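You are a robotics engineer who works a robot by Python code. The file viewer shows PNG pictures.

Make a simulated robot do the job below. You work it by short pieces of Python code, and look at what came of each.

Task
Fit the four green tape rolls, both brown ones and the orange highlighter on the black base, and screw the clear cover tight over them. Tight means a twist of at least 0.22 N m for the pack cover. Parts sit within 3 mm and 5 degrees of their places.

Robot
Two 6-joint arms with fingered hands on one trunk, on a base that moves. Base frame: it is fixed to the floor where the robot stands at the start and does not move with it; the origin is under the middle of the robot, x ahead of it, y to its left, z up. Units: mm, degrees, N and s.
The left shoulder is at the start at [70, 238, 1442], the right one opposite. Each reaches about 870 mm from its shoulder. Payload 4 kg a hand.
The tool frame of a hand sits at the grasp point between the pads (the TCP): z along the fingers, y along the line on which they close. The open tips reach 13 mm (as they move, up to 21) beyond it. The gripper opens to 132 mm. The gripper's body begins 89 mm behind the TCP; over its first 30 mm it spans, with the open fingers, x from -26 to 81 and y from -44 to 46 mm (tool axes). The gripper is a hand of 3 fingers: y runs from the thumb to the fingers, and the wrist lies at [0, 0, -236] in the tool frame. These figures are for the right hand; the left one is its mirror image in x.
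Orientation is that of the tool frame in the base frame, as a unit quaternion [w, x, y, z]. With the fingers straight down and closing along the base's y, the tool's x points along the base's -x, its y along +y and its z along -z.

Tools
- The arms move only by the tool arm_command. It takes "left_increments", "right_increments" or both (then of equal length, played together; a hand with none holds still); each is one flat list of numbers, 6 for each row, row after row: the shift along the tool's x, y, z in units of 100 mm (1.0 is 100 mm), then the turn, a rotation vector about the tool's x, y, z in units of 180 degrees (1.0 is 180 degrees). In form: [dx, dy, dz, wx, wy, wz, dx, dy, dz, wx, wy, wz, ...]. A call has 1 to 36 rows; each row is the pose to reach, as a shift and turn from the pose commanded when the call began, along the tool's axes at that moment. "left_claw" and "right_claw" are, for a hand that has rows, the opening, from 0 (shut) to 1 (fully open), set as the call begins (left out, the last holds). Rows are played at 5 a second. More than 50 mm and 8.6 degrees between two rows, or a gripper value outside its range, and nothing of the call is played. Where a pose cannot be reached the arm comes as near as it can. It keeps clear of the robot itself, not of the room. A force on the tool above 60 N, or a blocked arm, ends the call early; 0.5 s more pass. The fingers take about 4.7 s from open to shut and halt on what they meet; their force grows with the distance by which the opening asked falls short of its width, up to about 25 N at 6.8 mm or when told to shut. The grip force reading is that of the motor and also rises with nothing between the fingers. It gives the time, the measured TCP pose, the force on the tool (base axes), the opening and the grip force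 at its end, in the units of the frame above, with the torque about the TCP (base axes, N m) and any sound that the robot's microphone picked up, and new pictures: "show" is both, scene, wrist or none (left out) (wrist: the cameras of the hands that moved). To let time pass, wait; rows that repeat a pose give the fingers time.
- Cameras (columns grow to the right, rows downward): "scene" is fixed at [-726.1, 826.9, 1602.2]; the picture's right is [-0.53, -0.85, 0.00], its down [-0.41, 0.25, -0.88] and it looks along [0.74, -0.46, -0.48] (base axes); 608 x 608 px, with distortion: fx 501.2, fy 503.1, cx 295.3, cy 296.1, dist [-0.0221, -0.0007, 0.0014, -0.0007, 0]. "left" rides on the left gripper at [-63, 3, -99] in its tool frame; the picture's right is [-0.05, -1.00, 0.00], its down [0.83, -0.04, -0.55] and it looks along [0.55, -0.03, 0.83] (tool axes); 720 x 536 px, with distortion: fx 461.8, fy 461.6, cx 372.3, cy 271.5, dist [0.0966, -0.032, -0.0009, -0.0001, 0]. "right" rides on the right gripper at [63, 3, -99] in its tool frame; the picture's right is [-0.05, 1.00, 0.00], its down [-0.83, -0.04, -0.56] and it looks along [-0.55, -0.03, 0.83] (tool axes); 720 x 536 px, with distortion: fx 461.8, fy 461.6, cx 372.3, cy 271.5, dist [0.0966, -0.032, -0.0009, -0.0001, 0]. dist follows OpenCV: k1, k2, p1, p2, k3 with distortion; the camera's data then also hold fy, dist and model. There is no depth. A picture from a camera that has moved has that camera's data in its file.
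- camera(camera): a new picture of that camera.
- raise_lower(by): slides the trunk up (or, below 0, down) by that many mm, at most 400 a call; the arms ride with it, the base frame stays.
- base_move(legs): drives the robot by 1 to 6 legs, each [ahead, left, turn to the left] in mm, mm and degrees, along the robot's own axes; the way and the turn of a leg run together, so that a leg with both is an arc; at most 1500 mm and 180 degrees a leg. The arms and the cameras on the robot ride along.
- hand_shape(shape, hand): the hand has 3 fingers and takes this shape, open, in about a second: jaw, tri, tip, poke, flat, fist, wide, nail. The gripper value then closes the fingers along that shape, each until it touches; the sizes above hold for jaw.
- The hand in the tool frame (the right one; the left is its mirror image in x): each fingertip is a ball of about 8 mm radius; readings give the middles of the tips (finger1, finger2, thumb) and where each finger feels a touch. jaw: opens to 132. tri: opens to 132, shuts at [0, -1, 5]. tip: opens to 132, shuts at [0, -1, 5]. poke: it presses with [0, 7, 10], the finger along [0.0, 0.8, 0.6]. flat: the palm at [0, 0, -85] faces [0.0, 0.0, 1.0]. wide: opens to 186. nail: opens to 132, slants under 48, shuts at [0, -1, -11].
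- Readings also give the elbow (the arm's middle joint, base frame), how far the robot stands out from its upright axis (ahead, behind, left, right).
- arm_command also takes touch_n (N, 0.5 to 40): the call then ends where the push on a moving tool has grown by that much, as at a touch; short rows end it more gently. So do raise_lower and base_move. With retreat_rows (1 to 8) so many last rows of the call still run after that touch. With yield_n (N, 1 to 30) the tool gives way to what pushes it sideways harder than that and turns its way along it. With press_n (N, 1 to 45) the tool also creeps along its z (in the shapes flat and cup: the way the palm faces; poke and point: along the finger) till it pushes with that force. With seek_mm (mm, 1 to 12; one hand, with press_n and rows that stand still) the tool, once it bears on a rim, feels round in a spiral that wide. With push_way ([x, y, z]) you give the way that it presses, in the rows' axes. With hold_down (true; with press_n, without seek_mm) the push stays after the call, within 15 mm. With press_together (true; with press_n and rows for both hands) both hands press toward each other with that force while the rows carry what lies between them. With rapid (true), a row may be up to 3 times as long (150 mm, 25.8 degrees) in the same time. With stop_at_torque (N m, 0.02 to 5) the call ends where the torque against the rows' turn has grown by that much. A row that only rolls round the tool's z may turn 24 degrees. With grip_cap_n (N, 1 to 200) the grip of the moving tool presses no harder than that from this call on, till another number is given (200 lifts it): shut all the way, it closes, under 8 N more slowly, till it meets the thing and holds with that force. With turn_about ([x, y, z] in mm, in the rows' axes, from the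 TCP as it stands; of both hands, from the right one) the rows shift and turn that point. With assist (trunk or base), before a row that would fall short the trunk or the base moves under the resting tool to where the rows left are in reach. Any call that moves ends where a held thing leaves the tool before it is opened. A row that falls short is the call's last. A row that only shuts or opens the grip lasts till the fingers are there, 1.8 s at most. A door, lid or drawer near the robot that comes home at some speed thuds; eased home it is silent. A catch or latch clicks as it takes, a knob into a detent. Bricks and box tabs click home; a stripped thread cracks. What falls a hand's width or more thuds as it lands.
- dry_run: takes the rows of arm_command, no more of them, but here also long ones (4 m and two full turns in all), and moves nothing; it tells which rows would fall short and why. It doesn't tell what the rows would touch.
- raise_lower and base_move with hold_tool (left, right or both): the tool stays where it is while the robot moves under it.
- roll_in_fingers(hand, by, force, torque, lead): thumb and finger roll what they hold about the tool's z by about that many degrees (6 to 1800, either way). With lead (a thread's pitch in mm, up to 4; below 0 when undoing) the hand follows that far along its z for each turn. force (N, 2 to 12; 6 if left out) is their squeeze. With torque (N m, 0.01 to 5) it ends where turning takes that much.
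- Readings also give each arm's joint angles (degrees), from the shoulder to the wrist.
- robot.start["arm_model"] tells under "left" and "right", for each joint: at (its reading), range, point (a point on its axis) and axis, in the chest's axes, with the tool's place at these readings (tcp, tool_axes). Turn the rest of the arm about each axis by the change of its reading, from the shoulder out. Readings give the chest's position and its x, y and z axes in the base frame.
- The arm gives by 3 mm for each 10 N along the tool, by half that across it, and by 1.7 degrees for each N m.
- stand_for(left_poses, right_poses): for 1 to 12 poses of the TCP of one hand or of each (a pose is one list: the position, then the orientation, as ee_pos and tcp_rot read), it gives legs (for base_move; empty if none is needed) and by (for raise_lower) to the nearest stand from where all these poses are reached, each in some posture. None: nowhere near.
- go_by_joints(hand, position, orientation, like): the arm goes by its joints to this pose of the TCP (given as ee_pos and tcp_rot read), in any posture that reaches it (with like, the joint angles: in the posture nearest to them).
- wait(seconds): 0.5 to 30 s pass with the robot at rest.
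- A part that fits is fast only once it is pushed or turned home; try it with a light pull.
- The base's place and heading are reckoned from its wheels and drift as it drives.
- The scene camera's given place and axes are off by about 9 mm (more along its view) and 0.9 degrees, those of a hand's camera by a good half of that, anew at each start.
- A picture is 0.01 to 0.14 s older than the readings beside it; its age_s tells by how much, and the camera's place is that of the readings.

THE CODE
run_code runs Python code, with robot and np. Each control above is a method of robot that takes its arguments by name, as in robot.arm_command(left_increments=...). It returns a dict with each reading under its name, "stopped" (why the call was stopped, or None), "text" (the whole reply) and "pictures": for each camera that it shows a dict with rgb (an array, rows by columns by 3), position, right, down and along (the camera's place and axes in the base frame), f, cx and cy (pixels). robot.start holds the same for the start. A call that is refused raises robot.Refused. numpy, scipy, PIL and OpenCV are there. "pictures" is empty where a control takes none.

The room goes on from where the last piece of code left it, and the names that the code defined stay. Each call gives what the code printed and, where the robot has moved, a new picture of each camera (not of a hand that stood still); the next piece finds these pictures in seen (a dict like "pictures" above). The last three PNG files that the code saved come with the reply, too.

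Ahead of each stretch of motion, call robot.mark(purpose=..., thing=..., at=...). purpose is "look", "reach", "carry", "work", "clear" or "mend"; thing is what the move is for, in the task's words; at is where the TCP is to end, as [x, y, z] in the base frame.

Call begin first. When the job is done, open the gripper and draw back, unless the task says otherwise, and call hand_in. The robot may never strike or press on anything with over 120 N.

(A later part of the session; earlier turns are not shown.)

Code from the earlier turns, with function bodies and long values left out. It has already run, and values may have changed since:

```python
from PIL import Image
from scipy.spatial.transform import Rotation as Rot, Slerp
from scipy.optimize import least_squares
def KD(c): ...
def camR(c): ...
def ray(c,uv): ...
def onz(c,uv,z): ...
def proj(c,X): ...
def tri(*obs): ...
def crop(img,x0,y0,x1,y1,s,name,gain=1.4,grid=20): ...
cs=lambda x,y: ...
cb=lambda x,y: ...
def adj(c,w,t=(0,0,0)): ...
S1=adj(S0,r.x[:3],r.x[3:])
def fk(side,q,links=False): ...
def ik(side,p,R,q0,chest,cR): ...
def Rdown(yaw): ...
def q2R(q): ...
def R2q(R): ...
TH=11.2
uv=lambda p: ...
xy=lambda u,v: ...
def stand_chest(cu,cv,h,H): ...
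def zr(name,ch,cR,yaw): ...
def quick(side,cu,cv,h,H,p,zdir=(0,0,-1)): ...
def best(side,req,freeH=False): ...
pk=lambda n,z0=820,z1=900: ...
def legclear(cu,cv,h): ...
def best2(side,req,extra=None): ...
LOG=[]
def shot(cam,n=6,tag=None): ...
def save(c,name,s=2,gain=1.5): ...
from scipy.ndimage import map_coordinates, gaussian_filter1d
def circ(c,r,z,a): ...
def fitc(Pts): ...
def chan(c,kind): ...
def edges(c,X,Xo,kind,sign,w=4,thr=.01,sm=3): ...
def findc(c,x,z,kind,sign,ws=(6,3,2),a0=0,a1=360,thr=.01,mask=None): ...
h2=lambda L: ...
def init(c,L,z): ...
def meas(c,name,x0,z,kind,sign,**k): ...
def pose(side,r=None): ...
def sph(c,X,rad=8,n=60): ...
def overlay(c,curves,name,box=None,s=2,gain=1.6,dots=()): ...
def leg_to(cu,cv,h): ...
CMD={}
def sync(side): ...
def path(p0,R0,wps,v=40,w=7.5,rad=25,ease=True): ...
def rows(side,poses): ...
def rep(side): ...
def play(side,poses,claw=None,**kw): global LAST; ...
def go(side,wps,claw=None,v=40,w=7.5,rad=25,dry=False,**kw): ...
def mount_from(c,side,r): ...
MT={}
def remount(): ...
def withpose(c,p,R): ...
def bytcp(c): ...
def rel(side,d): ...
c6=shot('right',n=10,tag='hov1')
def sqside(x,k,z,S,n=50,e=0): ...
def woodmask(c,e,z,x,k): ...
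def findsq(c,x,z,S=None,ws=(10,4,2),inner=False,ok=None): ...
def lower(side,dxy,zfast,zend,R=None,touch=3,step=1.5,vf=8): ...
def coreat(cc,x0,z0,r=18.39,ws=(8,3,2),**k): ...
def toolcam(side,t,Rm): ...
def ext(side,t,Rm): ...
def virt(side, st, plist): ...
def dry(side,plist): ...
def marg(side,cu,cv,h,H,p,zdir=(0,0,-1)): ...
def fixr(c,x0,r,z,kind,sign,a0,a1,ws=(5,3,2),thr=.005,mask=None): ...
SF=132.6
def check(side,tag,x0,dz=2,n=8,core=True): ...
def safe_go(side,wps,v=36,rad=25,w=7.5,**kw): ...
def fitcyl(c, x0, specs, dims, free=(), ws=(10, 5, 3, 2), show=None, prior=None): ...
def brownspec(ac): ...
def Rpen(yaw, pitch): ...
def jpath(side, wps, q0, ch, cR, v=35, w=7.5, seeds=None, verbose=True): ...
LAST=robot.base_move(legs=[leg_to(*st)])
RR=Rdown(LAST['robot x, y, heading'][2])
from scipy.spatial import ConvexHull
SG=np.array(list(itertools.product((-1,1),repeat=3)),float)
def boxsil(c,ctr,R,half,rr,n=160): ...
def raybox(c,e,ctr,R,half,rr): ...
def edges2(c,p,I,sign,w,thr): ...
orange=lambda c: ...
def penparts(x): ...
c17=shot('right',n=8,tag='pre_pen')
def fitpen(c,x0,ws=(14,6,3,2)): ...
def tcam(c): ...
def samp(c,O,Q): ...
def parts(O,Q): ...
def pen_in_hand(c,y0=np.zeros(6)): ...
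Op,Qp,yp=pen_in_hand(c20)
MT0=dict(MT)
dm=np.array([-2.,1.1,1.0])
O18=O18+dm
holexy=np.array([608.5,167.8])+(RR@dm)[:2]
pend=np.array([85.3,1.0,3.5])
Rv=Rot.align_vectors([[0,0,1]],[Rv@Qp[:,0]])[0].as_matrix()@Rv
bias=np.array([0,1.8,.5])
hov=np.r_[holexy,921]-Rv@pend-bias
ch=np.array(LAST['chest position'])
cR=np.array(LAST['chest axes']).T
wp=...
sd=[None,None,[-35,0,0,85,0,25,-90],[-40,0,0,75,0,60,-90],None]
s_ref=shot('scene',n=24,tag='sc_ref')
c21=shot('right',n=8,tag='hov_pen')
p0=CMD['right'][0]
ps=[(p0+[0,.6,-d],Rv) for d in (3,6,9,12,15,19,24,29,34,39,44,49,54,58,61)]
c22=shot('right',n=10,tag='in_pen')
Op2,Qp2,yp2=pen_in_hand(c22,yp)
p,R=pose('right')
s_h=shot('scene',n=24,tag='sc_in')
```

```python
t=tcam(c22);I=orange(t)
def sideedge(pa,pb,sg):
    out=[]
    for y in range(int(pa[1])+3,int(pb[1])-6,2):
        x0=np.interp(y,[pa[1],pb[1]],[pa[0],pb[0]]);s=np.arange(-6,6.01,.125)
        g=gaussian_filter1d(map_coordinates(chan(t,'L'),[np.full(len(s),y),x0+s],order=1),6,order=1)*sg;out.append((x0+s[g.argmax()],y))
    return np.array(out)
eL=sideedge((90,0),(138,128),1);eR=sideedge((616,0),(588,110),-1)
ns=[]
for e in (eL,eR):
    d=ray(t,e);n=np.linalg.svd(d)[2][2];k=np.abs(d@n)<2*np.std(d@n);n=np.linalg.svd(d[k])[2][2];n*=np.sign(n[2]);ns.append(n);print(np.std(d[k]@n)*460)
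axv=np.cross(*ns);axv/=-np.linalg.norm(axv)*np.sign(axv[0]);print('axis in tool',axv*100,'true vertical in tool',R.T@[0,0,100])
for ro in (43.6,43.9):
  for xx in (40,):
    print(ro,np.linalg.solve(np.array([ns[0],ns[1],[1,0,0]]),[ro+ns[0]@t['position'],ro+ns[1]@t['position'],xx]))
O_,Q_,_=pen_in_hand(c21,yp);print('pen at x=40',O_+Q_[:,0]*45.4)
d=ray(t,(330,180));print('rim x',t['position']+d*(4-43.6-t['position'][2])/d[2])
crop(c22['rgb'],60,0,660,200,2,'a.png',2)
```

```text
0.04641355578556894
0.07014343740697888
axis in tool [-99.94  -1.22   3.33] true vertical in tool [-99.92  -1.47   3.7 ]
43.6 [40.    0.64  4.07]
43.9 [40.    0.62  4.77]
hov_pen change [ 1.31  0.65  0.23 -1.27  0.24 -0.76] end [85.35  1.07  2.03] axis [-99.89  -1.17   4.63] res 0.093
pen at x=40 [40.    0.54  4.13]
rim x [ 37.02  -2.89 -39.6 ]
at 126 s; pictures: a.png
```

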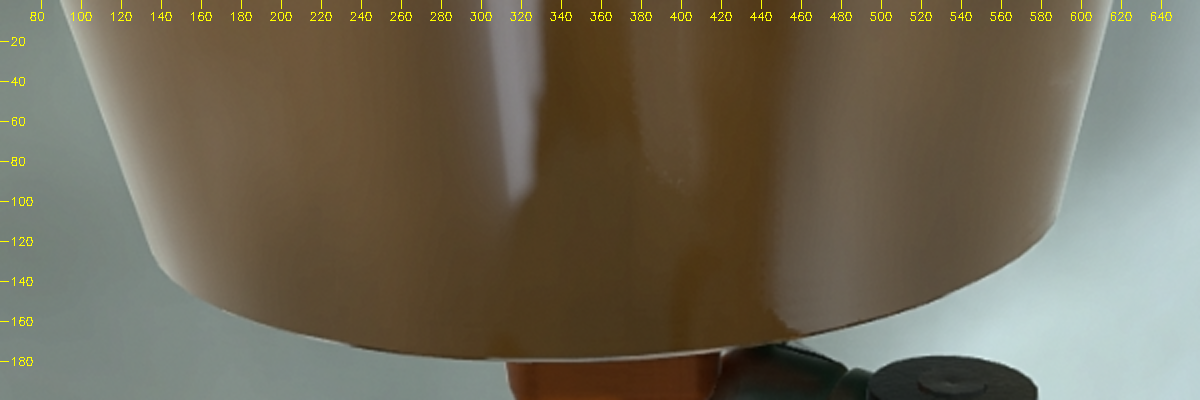

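```python
p0=CMD['right'][0]
play('right',[(p0+[0,0,-d],Rv) for d in (2,4,6,8,9.5)],claw=0,touch_n=2.5,grip_cap_n=3)
c23=shot('right',n=6,tag='in_pen2')
robot.mark(purpose='clear',thing='orange highlighter',at=[604,166,985])
play('right',[CMD['right']],claw=44/132)
c24=shot('right',n=6,tag='rel_pen')
Image.fromarray(np.hstack([crop(c['rgb'],250,130,480,350,2,'a.png',2.6) for c in (c22,c23,c24)])).save('a.png')
s_h=shot('scene',n=16,tag='sc_rel');crop(s_h['rgb'],205,205,315,315,9,'b.png',2.0,10)
```

```text
right t 127.9 stop None pos [604.4 164.7 936.6] err [ 0.73 -0.11  1.51] rot [-0.35  0.1  -0.16] F [0.2, -0.3, -0.6] T [0.01, 0.01, 0.0] w 21.6 gf 3.5 tips [[11.1, 19.1, 5.6], [-12.1, 19.4, 4.5], [-0.8, -19.9, 4.3]] q [-35.4, -0.4, 0.0, 66.7, -0.2, 61.0, -91.0] chest [240.2, 219.5, 1492.0]
  > right_touch: [[12.4, 13.5, 5.1], [-11.0, 11.8, 5.0], [0.2, -12.8, 3.5]]
  > right joints allow a turn about the tool's z of: [260.0, -80.0]
right t 129.1 stop None pos [604.3 164.7 936.7] err [ 0.63 -0.11  1.61] rot [-0.33  0.02  0.02] F [1.0, -0.2, 0.5] T [0.01, -0.04, -0.02] w 42.2 gf 0.0 tips [[11.5, 29.6, 5.0], [-12.1, 30.0, 6.1], [-0.1, -31.2, 4.5]] q [-35.5, -0.4, 0.0, 66.7, -0.2, 61.0, -91.0] chest [240.1, 219.5, 1492.0]
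  > left_mean force: [0.21, 0.1, 0.03]
  > right_mean force: [0.17, 0.13, 0.04]
  > right joints allow a turn about the tool's z of: [260.0, -80.0]
at 129 s; pictures: scene, right, a.png, b.png
```

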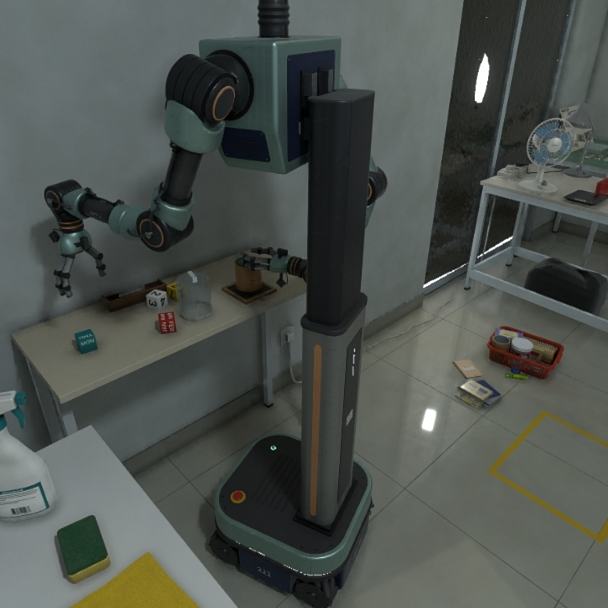

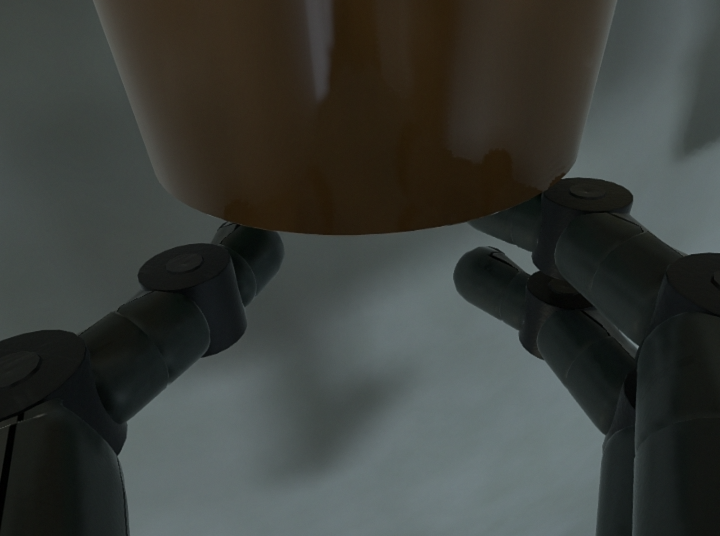

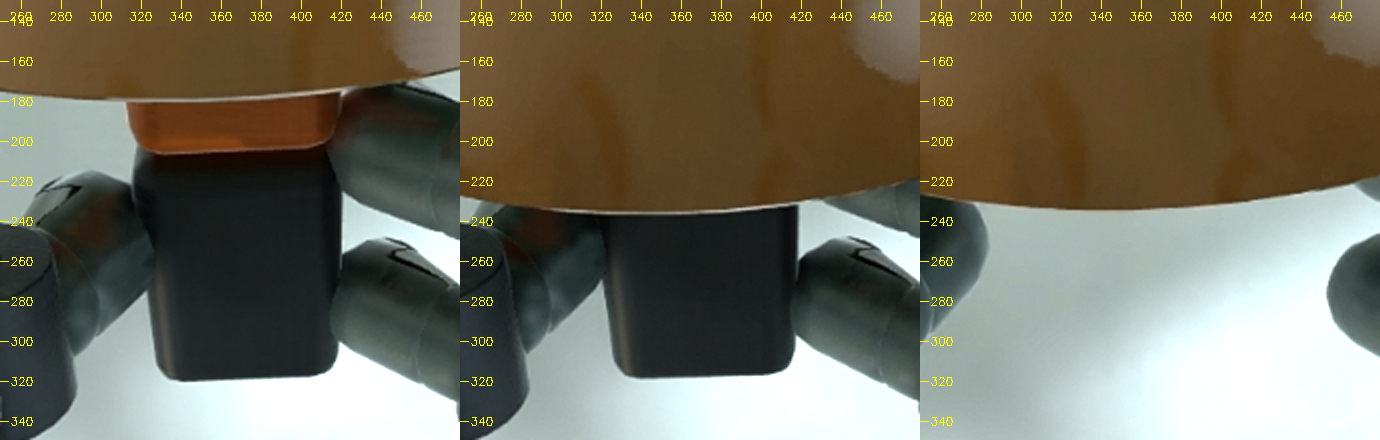

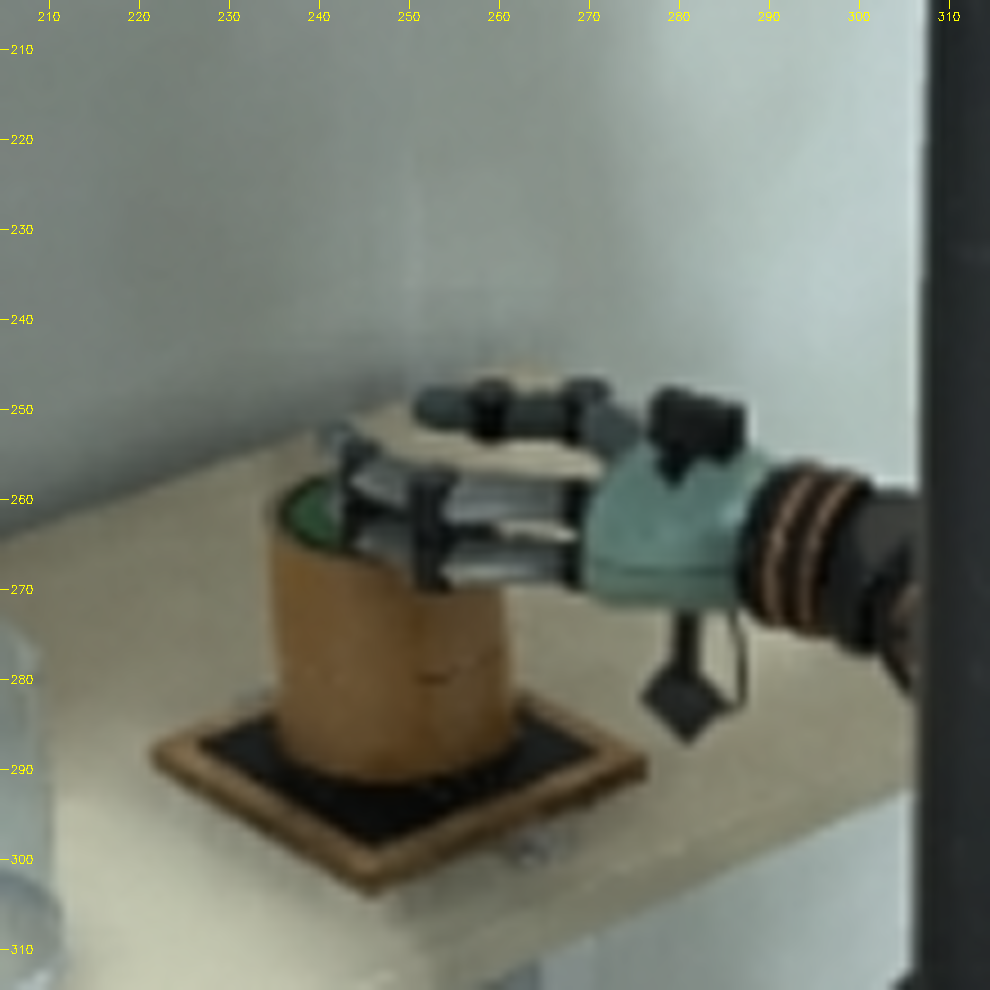

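```python
ch=np.array(LAST['chest position']);cR=np.array(LAST['chest axes']).T;p0=CMD['right'][0]
wp=[CMD['right'],(p0+[0,0,32],Rpen(31.4,88)),(p0+[0,0,50],Rpen(31.4,66)),(p0+[0,0,52],Rpen(31.4,44)),(p0+[0,0,48],Rpen(31.4,22)),(np.array([603,165,972.]),RR)]
sd=[None,None,[-55,0,0,105,0,15,-90],[-55,0,0,122,0,-25,-90],None,None]
ps=jpath('right',wp,LAST['right_joint angles'],ch,cR,seeds=sd,v=25,w=6);ps[-1]=wp[-1]
print(np.array([p for p,R in ps]).round().T);t_=dry('right',ps);print(t_);assert 'every row' in t_ and min(p[2] for p,R in ps)>p0[2]-1
play('right',ps,claw=120/132)
cc,k,f,zf,x=check('right','pencheck',(610,170),core=False,n=12);hole=coreat(cc,(609.5,169.5),911);save(cc,'b.png',gain=2.4)
crop(cc['rgb'],290,90,450,250,7,'a.png',4.5)
```

```text
wp [-35.  -0.   0.  65.  -0.  61. -91.]
  wp [-43.  -0.   0.  83.  -0.  49. -90.]
  wp [-55.  -1.   0. 111.  -2.  10. -89.]
  wp [-54.  -1.   0. 127.   0. -29. -91.]
  wp [-41.  -1.   0. 131.  -1. -68. -91.]
  wp [-24.  -1.   0. 123.  -1. -99. -91.]
[[604. 604. 606. 607. 607. 605. 609. 610. 607. 605. 607. 607. 605. 604. 603. 603. 603. 603.]
 [165. 165. 167. 168. 168. 166. 166. 167. 166. 166. 167. 167. 166. 165. 165. 165. 165. 165.]
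 [942. 959. 968. 971. 977. 983. 982. 982. 984. 984. 980. 979. 981. 977. 971. 969. 971. 972.]]
every row is in reach
right t 133.2 stop None pos [601.7 166.3 973.5] err [-1.3  1.3  1.5] rot [-0.19 -0.17  0.29] F [0.3, 0.5, 0.5] T [-0.02, 0.0, -0.02] w 119.3 gf 0.1 tips [[11.7, 68.4, 4.6], [-11.3, 68.5, 5.2], [0.2, -69.6, 4.4]] q [-24.4, -1.6, 0.0, 124.0, -1.6, -99.5, -91.3] chest [242.0, 219.7, 1491.3]
  > right joints allow a turn about the tool's z of: [260.0, -80.0]
frame [609.24 169.81  11.06 132.6 ] z 810.3 [ 3 23  7 37] 0.1
neck 821.7531605301161 [609.13 169.85  48.74] (87, 0.11)
core [608.47 169.74] z 911.5 (120, 0.02)
at 133 s; pictures: scene, right, b.png, a.png
```

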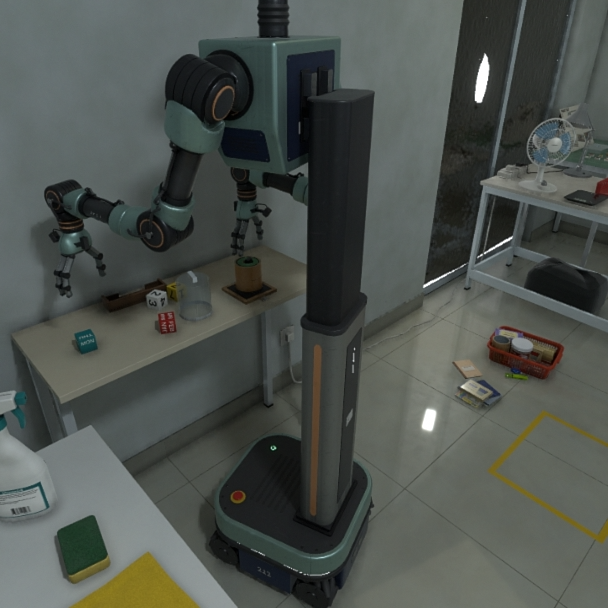

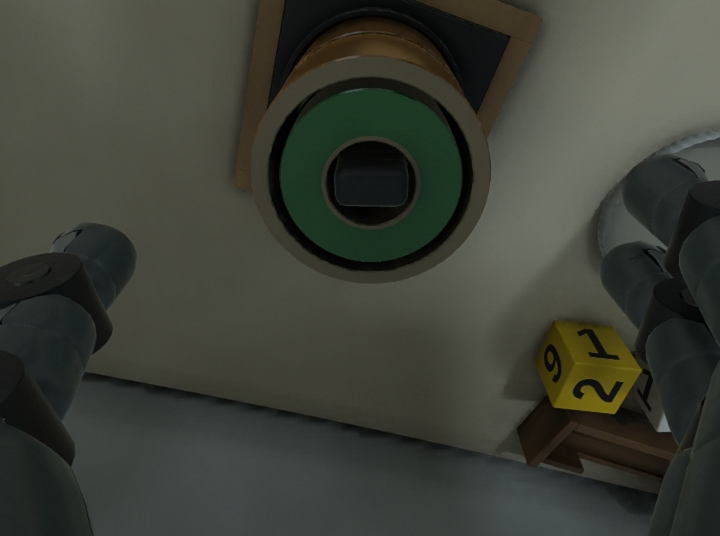

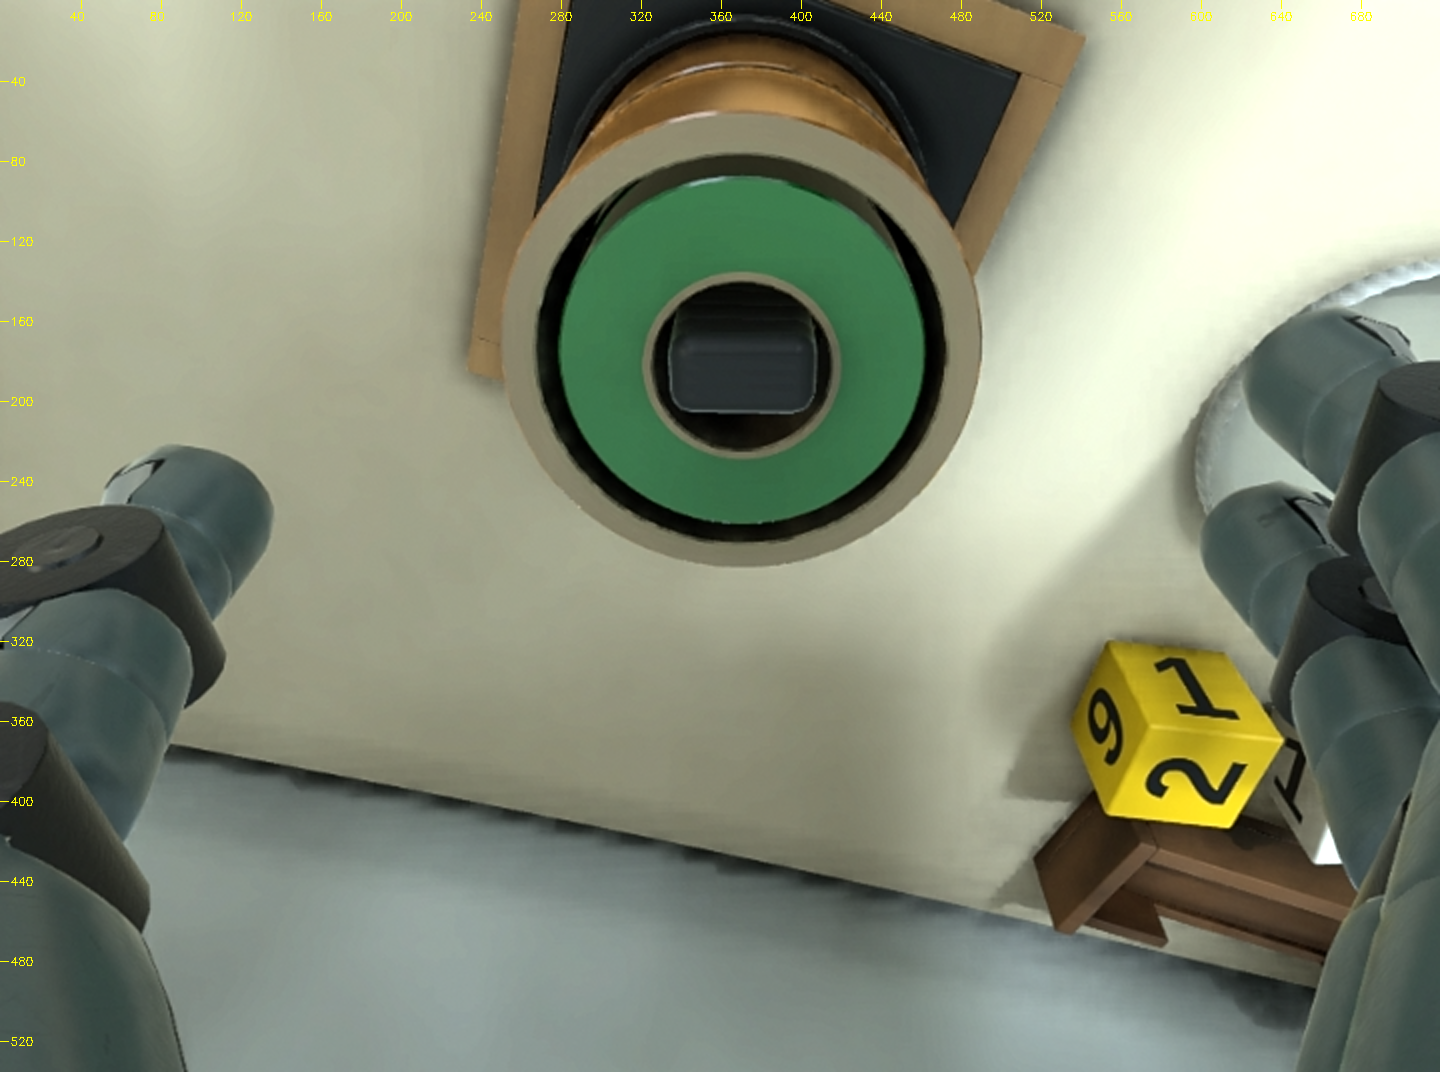

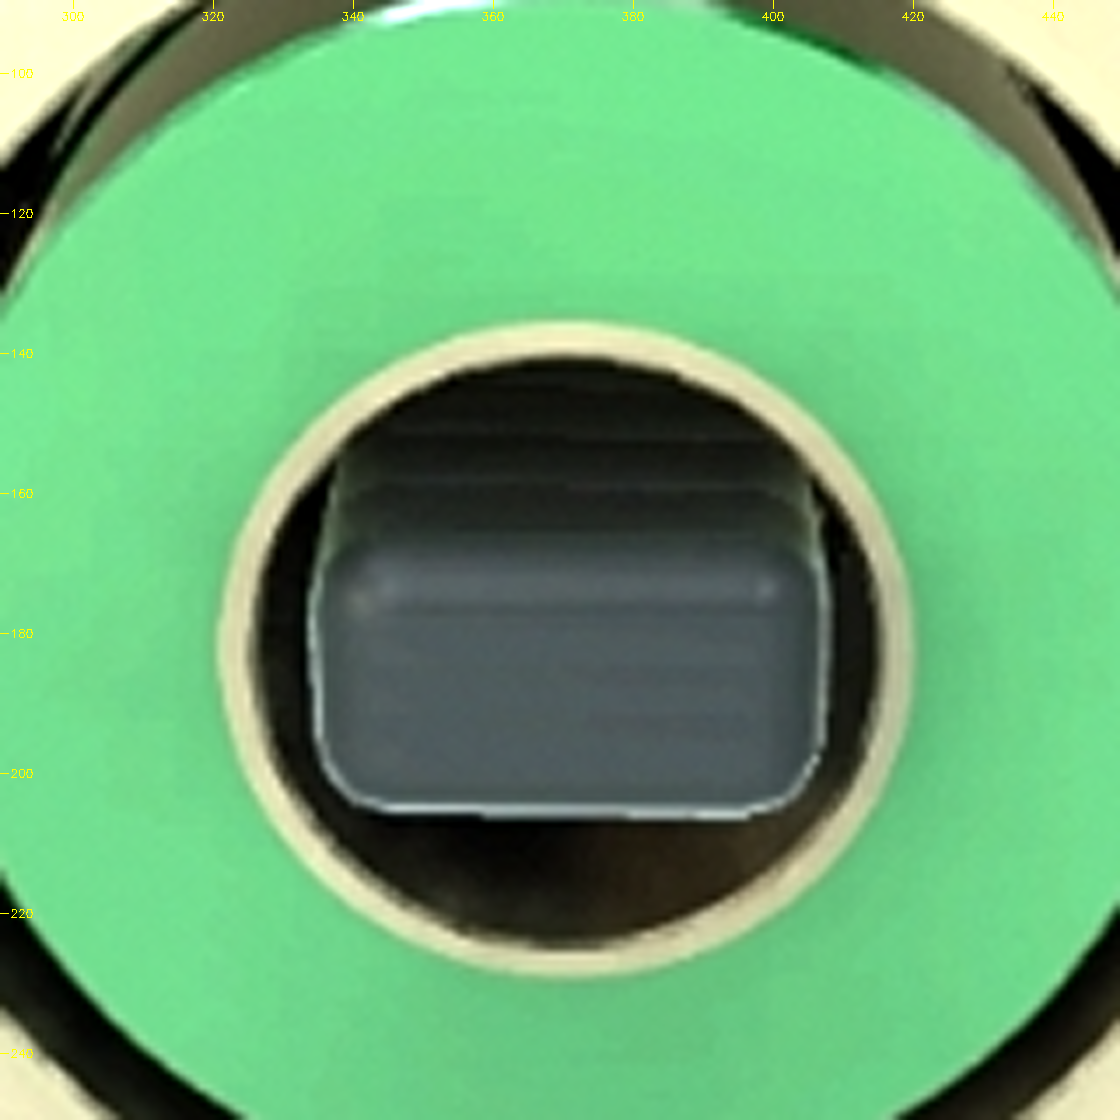

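```python
pc=cc
z7=lambda L:(np.array(L,float)+.5)/7-.5+[290,90]
e=z7([(308,625),(310,680),(314,740),(330,785),(380,812),(470,816),(560,818),(650,819),(740,819),(795,803),(825,750),(830,680),(832,620)])
for zt in (920,922,924):
  for H_ in (14,):
    def mk(y): 
        R=Rot.from_euler('z',y[2],degrees=True).as_matrix();return np.array([y[0],y[1],zt-18]),R,np.array([H_,y[3],36])/2,y[4]
    r=least_squares(lambda y:raybox(pc,e,*mk(y)),[607,169,35,24.6,3.5],diff_step=1e-5)
    print(zt,H_,r.x,'vs base',r.x[:2]-[609.0,169.8],'vs hole',r.x[:2]-hole[:2],np.abs(r.fun).max().round(2))
s_h=shot('scene',n=24,tag='sc_pen');crop(s_h['rgb'],215,235,285,305,14,'b.png',2.0,10)
print(onz(pc,z7([(560,548),(560,606),(560,486),(560,432)]),921))
```

```text
920 14 [607.37 169.41  27.88  26.64   4.05] vs base [-1.63 -0.39] vs hole [-1.1  -0.33] 0.07
922 14 [606.5  168.96  27.89  26.28   4.01] vs base [-2.5  -0.84] vs hole [-1.97 -0.79] 0.07
924 14 [605.63 168.5   27.9   25.92   3.95] vs base [-3.37 -1.3 ] vs hole [-2.84 -1.25] 0.08
[[599.44 164.59 921.  ]
 [602.03 165.99 921.  ]
 [596.73 163.12 921.  ]
 [594.43 161.87 921.  ]]
at 133 s; pictures: b.png
```

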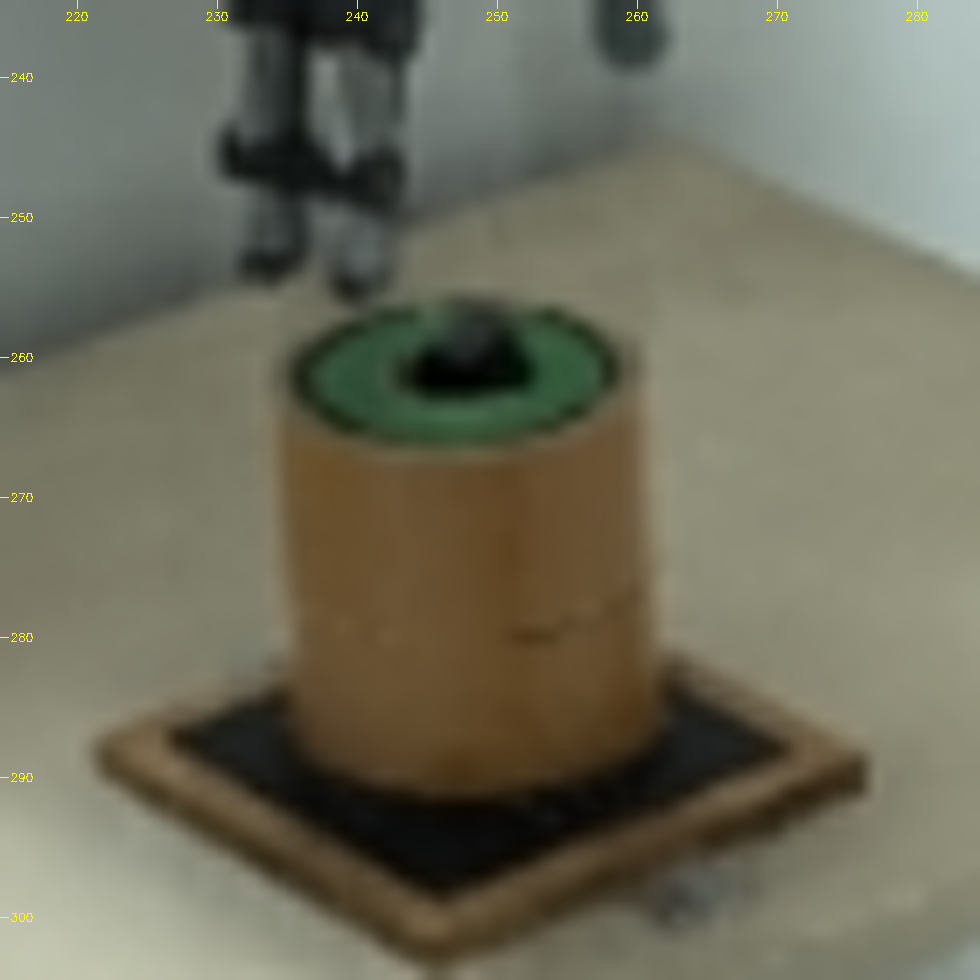

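```python
s_pen=shot('scene',n=60,tag='sc_pen2');s_hov=[c for c in LOG if c['tag']=='sc_hov'][0]
Image.fromarray(np.hstack([crop(c['rgb'],232,247,263,273,16,'a.png',2.4,5) for c in (s_ref,s_hov,s_pen)])).save('a.png')
np.set_printoptions(precision=0)
for c in (s_ref,s_pen): print(np.arange(241,255));print(c['rgb'][254:265,241:255]@[.3,.59,.11])
np.set_printoptions(precision=2)
print(proj(S1,[[610,170,911.5],[610,170,923.5],[610-.88*4,170-.47*4,923.5]]))
Image.fromarray(np.hstack([crop(c6['rgb'],115,360,220,525,6,'b.png',3),crop(c17['rgb'],315,105,430,270,6,'b.png',3.5)])).save('b.png')
```

```text
[241 242 243 244 245 246 247 248 249 250 251 252 253 254]
[[56. 57. 57. 58. 59. 58. 59. 61. 63. 63. 65. 66. 66. 67.]
 [56. 58. 58. 57. 58. 57. 57. 58. 60. 60. 63. 64. 66. 66.]
 [57. 57. 56. 51. 52. 44. 36. 33. 34. 39. 47. 54. 59. 60.]
 [41. 32. 34. 35. 43. 39. 34. 31. 32. 35. 38. 37. 34. 29.]
 [33. 36. 38. 37. 41. 40. 39. 39. 40. 41. 40. 39. 38. 35.]
 [40. 42. 41. 41. 44. 42. 36. 36. 41. 46. 43. 41. 40. 39.]
 [41. 41. 32. 28. 16. 15. 12. 11. 12. 16. 25. 35. 40. 40.]
 [40. 40. 21. 17. 10. 10.  9.  8.  8.  7. 11. 26. 38. 39.]
 [40. 41. 25. 18. 11. 10. 10.  9. 10. 11. 17. 32. 39. 40.]
 [39. 41. 40. 38. 24. 24. 25. 26. 30. 36. 42. 42. 41. 40.]
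 [39. 41. 42. 42. 42. 45. 45. 46. 45. 44. 44. 43. 40. 38.]]
[241 242 243 244 245 246 247 248 249 250 251 252 253 254]
[[38. 35. 47. 55. 56. 57. 58. 59. 60. 60. 60. 61. 62. 62.]
 [30. 37. 50. 54. 56. 56. 57. 58. 59. 59. 59. 60. 62. 62.]
 [38. 46. 49. 47. 51. 45. 38. 37. 40. 42. 49. 54. 57. 57.]
 [34. 27. 29. 32. 43. 40. 32. 27. 24. 27. 35. 38. 33. 28.]
 [29. 32. 35. 37. 38. 36. 28. 25. 23. 19. 23. 33. 36. 33.]
 [34. 35. 37. 37. 27. 24. 22. 21. 20. 11. 13. 30. 39. 39.]
 [33. 35. 29. 25.  8.  8. 14. 15.  9.  6.  6. 18. 34. 37.]
 [34. 36. 23. 13.  2.  2.  3.  4.  3.  6.  5.  8. 28. 37.]
 [34. 36. 26. 15.  4.  3.  3.  3.  5.  8. 10. 16. 32. 37.]
 [32. 35. 36. 34. 24. 22. 23. 23. 29. 33. 37. 35. 37. 37.]
 [33. 35. 38. 40. 41. 43. 44. 44. 43. 40. 40. 38. 37. 35.]]
[[247.93 260.19]
 [247.76 256.82]
 [248.78 257.08]]
at 133 s; pictures: a.png, b.png
```

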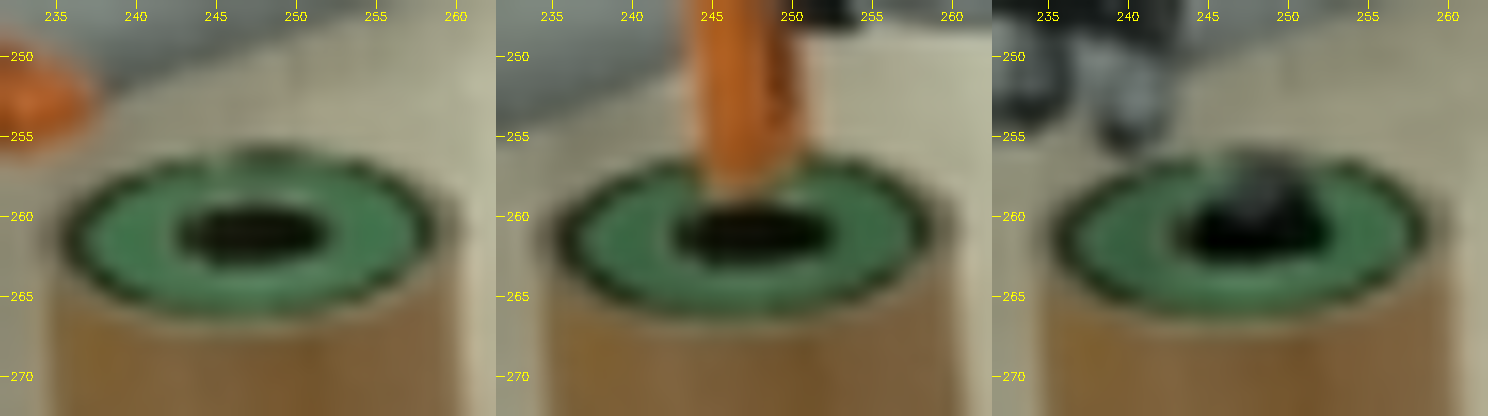

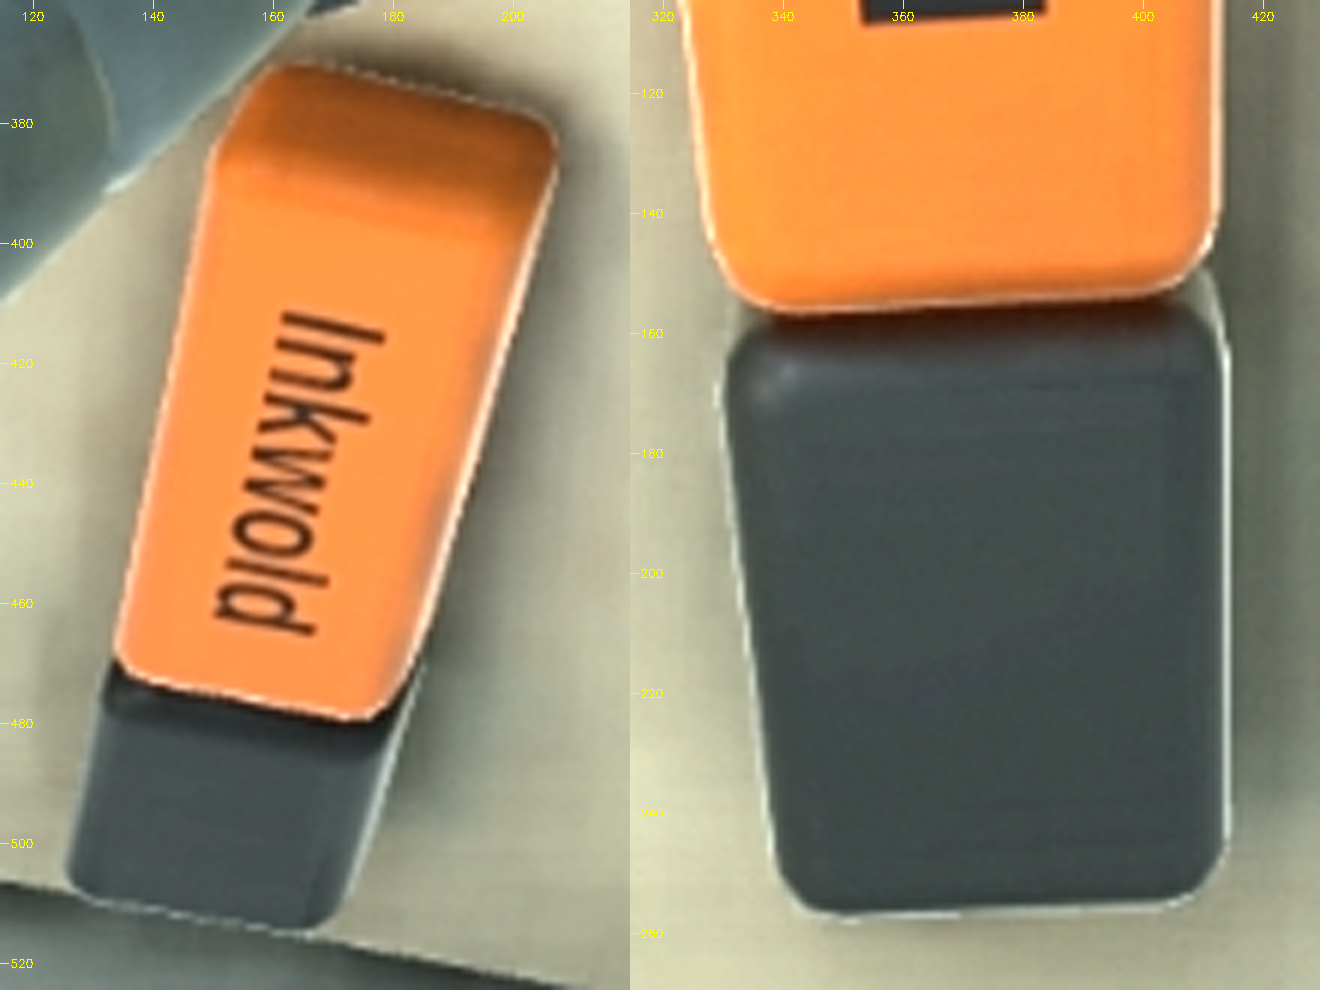

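```python
robot.mark(purpose='look',thing='orange highlighter',at=[605,168,950])
RS=Rdown(109)
safe_go('right',[((605,166.5,949),RS)],w=8)
cc,k,f,zf,x=check('right','penside',(609.5,170),core=False,n=14);hole=coreat(cc,(609,169.7),911.5);save(cc,'b.png',gain=2.4)
crop(cc['rgb'],290,120,450,280,7,'a.png',4.5)
```

```text
right t 136.0 stop None pos [604.9 168.8 950.7] err [-0.1  2.3  1.7] rot [0.29 0.21 0.22] F [0.3, 0.4, -0.7] T [0.0, -0.01, -0.03] w 119.3 gf 0.1 tips [[11.7, 68.4, 4.6], [-11.3, 68.5, 5.2], [0.2, -69.6, 4.4]] q [-23.9, -0.8, 0.0, 119.4, -0.5, -95.5, -168.2] chest [242.3, 219.5, 1491.3]
  > right joints allow a turn about the tool's z of: [340.0, 0.0]
frame [606.54 173.5   15.73 132.6 ] z 812.1 [ 9  2 21  0] 0.27
neck 823.5547522313256 [607.21 173.6   48.39] (52, 0.3)
core [610.3  170.35] z 911.9 (116, 0.04)
at 136 s; pictures: scene, right, b.png, a.png
```

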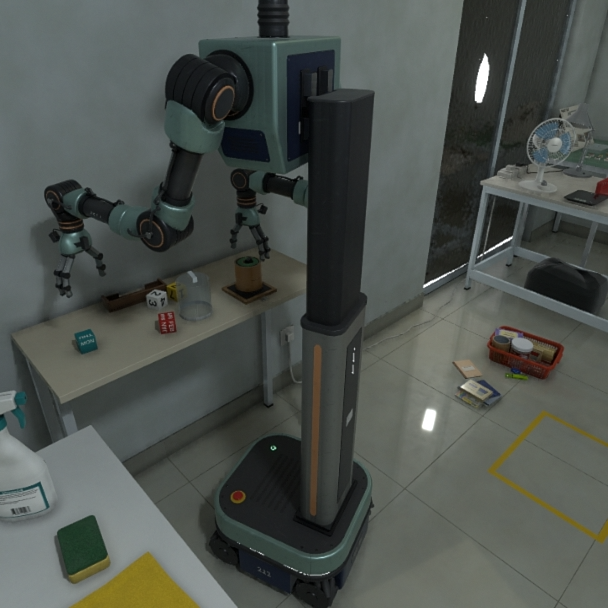

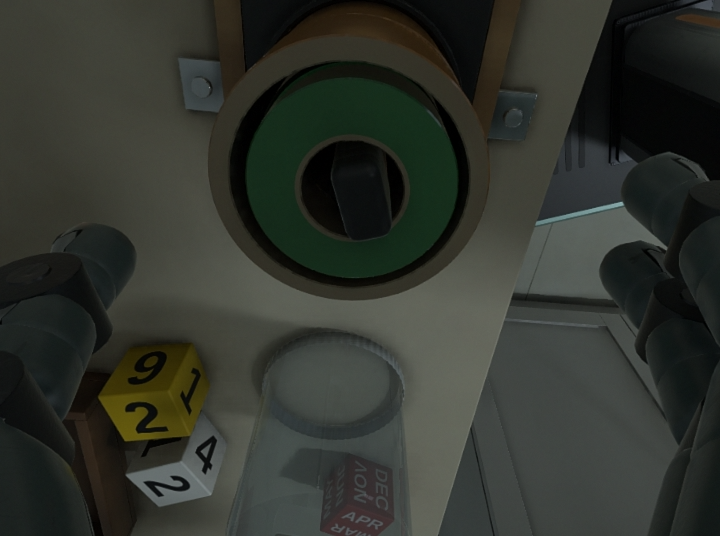

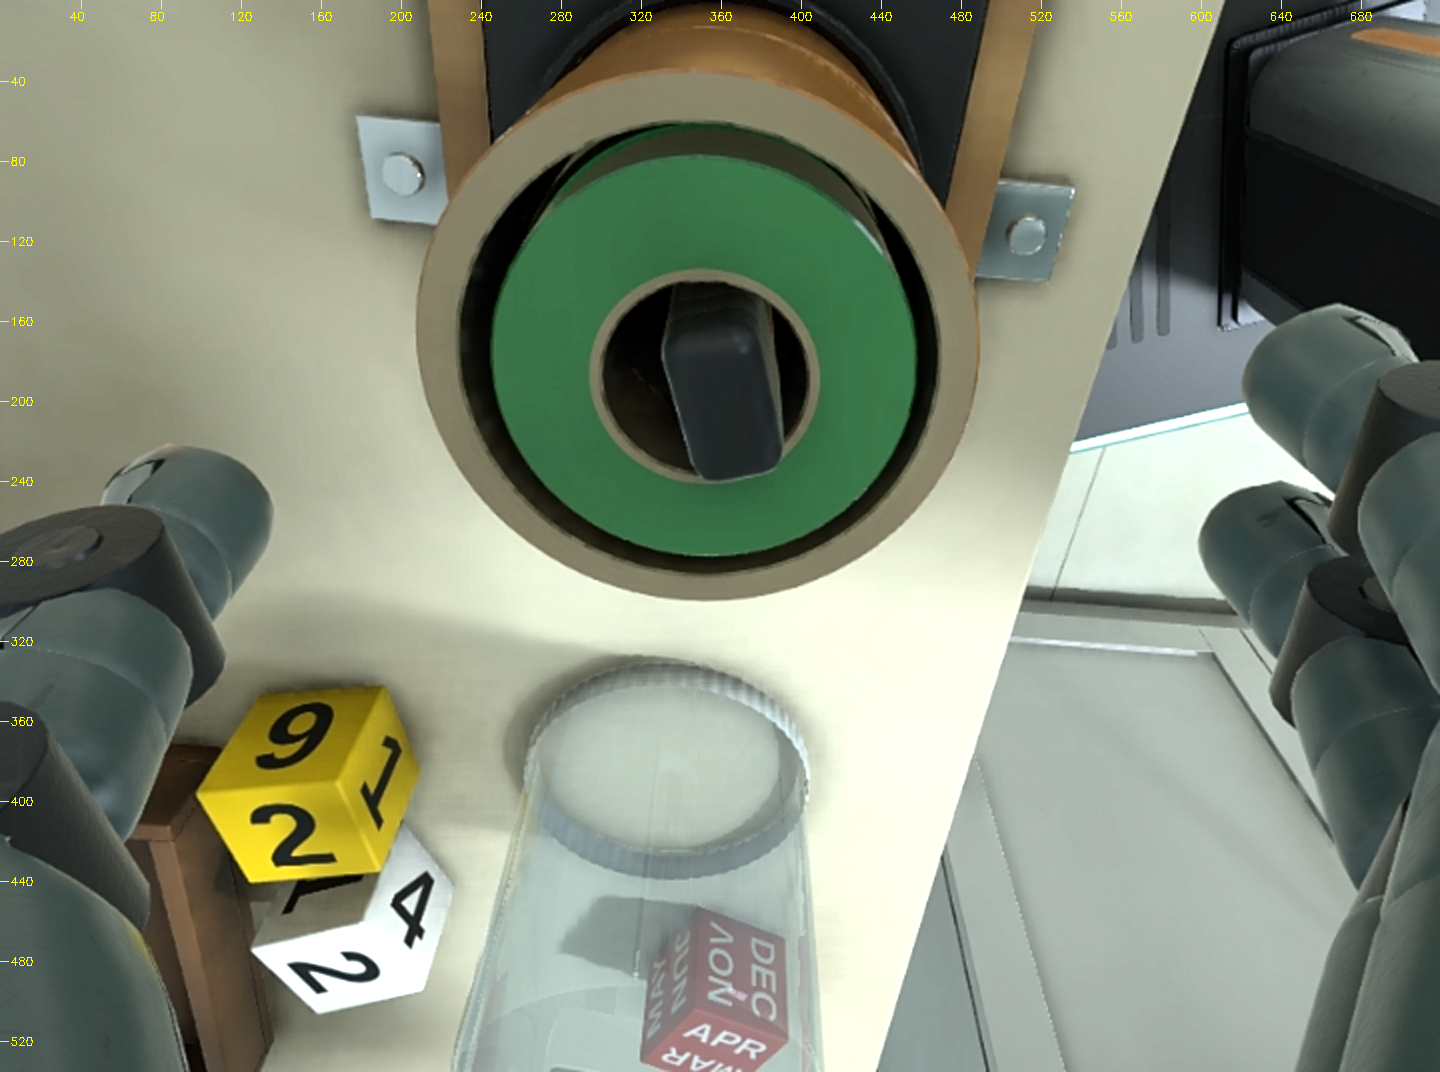

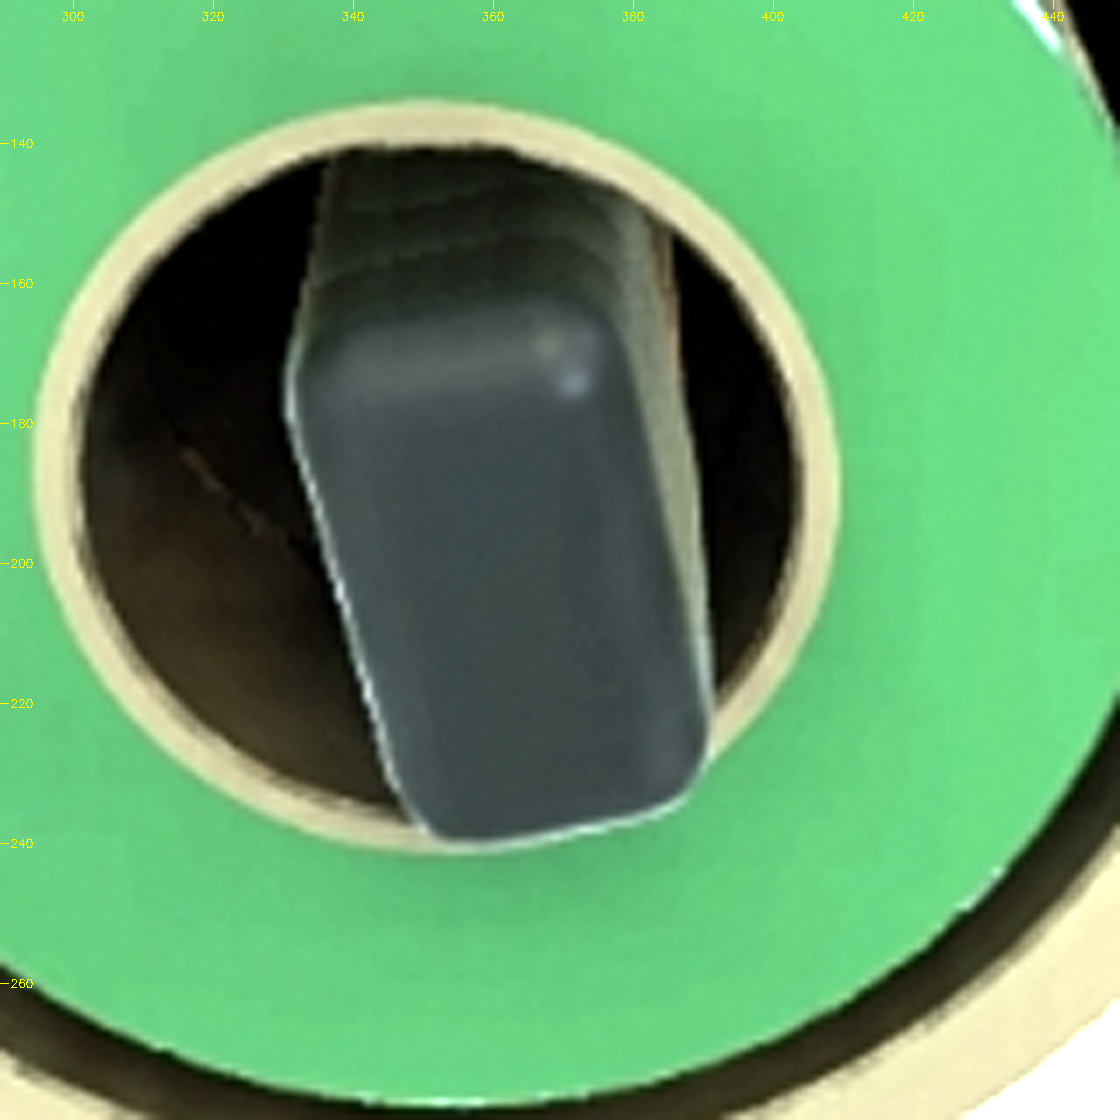

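```python
def shifted(c,d): o=dict(c);o['position']=np.array(c['position'])-d;return o
cA=shifted(pc,np.array([608.47,169.74,911.5]));cB=shifted(cc,hole)
eA=z7([(335,470),(325,520),(316,570),(309,625),(311,680),(315,740),(331,784),(380,811),(470,815),(560,817),(650,818),(740,818),(795,802),(824,750),(829,680),(831,620),(823,550),(812,490)])
eB=z7([(322,170),(313,230),(301,290),(286,360),(286,410),(305,490),(335,600),(362,700),(388,790),(420,835),(480,848),(560,836),(640,818),(690,795),(713,740),(710,640),(701,520),(688,400),(679,300),(672,240)])
def mk(y):
    R=Rot.from_euler('z',y[3],degrees=True).as_matrix()@Rot.from_rotvec(np.radians([y[7],y[8],0])).as_matrix();return y[:3]-R[:,2]*54,R,np.array([y[4],y[5],108])/2,y[6]
for wt in (.02,10):
    r=least_squares(lambda y:np.r_[raybox(cA,eA,*mk(y)),raybox(cB,eB,*mk(y)),y[7:]*wt],[-3,-1.5,12,28,15,25.5,3.8,.01,.01],diff_step=1e-4);y=r.x
    print(y,'centre',mk(y)[0],np.abs(r.fun).max().round(2))
f,zf,_,_=findsq(cc,(610.6,170.3,11,SF),810.8,ws=(4,3,2))
print('screws',onz(cc,h2([(401,174),(1027,235)]),808).mean(0),hole)
print('inner frame',uv(onz(cc,h2([(484,10),(491,120),(985,10),(952,190)]),810.8)),uv(hole))
```

```text
[-2.91 -1.57  8.9  27.27 16.45 26.38 -0.   -0.12  0.04] centre [ -2.9   -1.69 -45.1 ] 0.0
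[-2.89 -1.29  7.46 28.77 16.15 26.21  0.   -0.    0.  ] centre [ -2.89  -1.29 -46.54] 0.0
frame [609.9  169.05  11.71 133.22] z 810.8 [ 9  1 15  0] 0.13
screws [609.87 170.12 808.  ] [610.3  170.35 911.92]
inner frame [[685.53  11.8 ]
 [685.83  33.38]
 [576.7    2.17]
 [575.5   38.9 ]] [631.77  48.57]
at 136 s; pictures: none, as the robot has not moved
```

```python
lb=[-9,-9,0,0,10,20,3,-9,-9];ub=[9,9,20,60,20,30,5,9,9]
for wt in (.02,10):
    r=least_squares(lambda y:np.r_[raybox(cA,eA,*mk(y)),raybox(cB,eB,*mk(y)),y[7:]*wt],[-3,-1.5,12,28,15,25.5,3.8,.01,.01],bounds=(lb,ub),jac='3-point');y=r.x
    print(y,'centre',mk(y)[0],np.abs(r.fun).max().round(2))
```

```text
[-4.39 -1.57 12.49 28.9  15.21 25.38  3.   -4.81 -0.71] centre [ -1.61  -5.21 -41.32] 3.0
[-3.08 -1.57 10.3  31.42 14.41 26.27  3.   -0.01 -0.02] centre [ -3.06  -1.57 -43.7 ] 3.0
at 136 s; pictures: none, as the robot has not moved
```

```python
def sildist(c,e,ctr,R,half,rr):
    q=np.vstack([sph(c,ctr+R@(s*(half-rr)),rr,60) for s in SG]);eq=ConvexHull(q).equations;return (e@eq[:,:2].T+eq[:,2]).max(1)
for wt in (.02,10):
    r=least_squares(lambda y:np.r_[sildist(cA,eA,*mk(y)),sildist(cB,eB,*mk(y)),y[7:]*wt],[-3,-1.5,12,28,15,25.5,3.8,.01,.01],bounds=(lb,ub),jac='3-point');y=r.x
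    print(y,'centre',mk(y)[0],r.fun.round(1))
Image.fromarray(np.hstack([overlay(cA,[boxsil(cA,*mk(y))],'a.png',(310,120,430,260),5,4.5),overlay(cB,[boxsil(cB,*mk(y))],'a.png',(300,120,420,260),5,4.5)])).save('a.png')
```

```text
[-2.55 -0.64 12.23 36.23 10.04 26.63  3.   -2.85  1.49] centre [ -2.09  -3.63 -41.69] [ -3.1  -2.   -1.1  -0.5  -1.1  -0.4  -1.2  -1.6   0.8   2.9   4.8   6.6   5.4   0.2  -1.8  -0.7   0.7   1.4   5.    4.8   5.1   5.5   4.3  -0.3
  -7.2  -5.8  -3.8  -5.3 -12.3 -16.7  -5.2   2.    5.6   5.6   4.9   3.7   2.9   2.2  -0.1   0. ]
[-2.35 -1.29 11.13 35.39 10.75 27.04  3.   -0.03  0.17] centre [ -2.46  -1.41 -42.87] [ -1.4  -1.3  -1.4  -1.9  -2.7  -1.7  -1.7   0.2   2.1   3.8   5.3   6.6   5.2   0.6  -0.9   0.    0.3  -0.    4.9   4.5   4.6   4.7   3.3  -1.5
  -7.1  -5.1  -3.5  -5.2 -12.4 -17.2  -5.7   1.6   5.3   5.7   5.3   4.3   3.8   3.7  -0.3   1.7]
at 136 s; pictures: a.png
```

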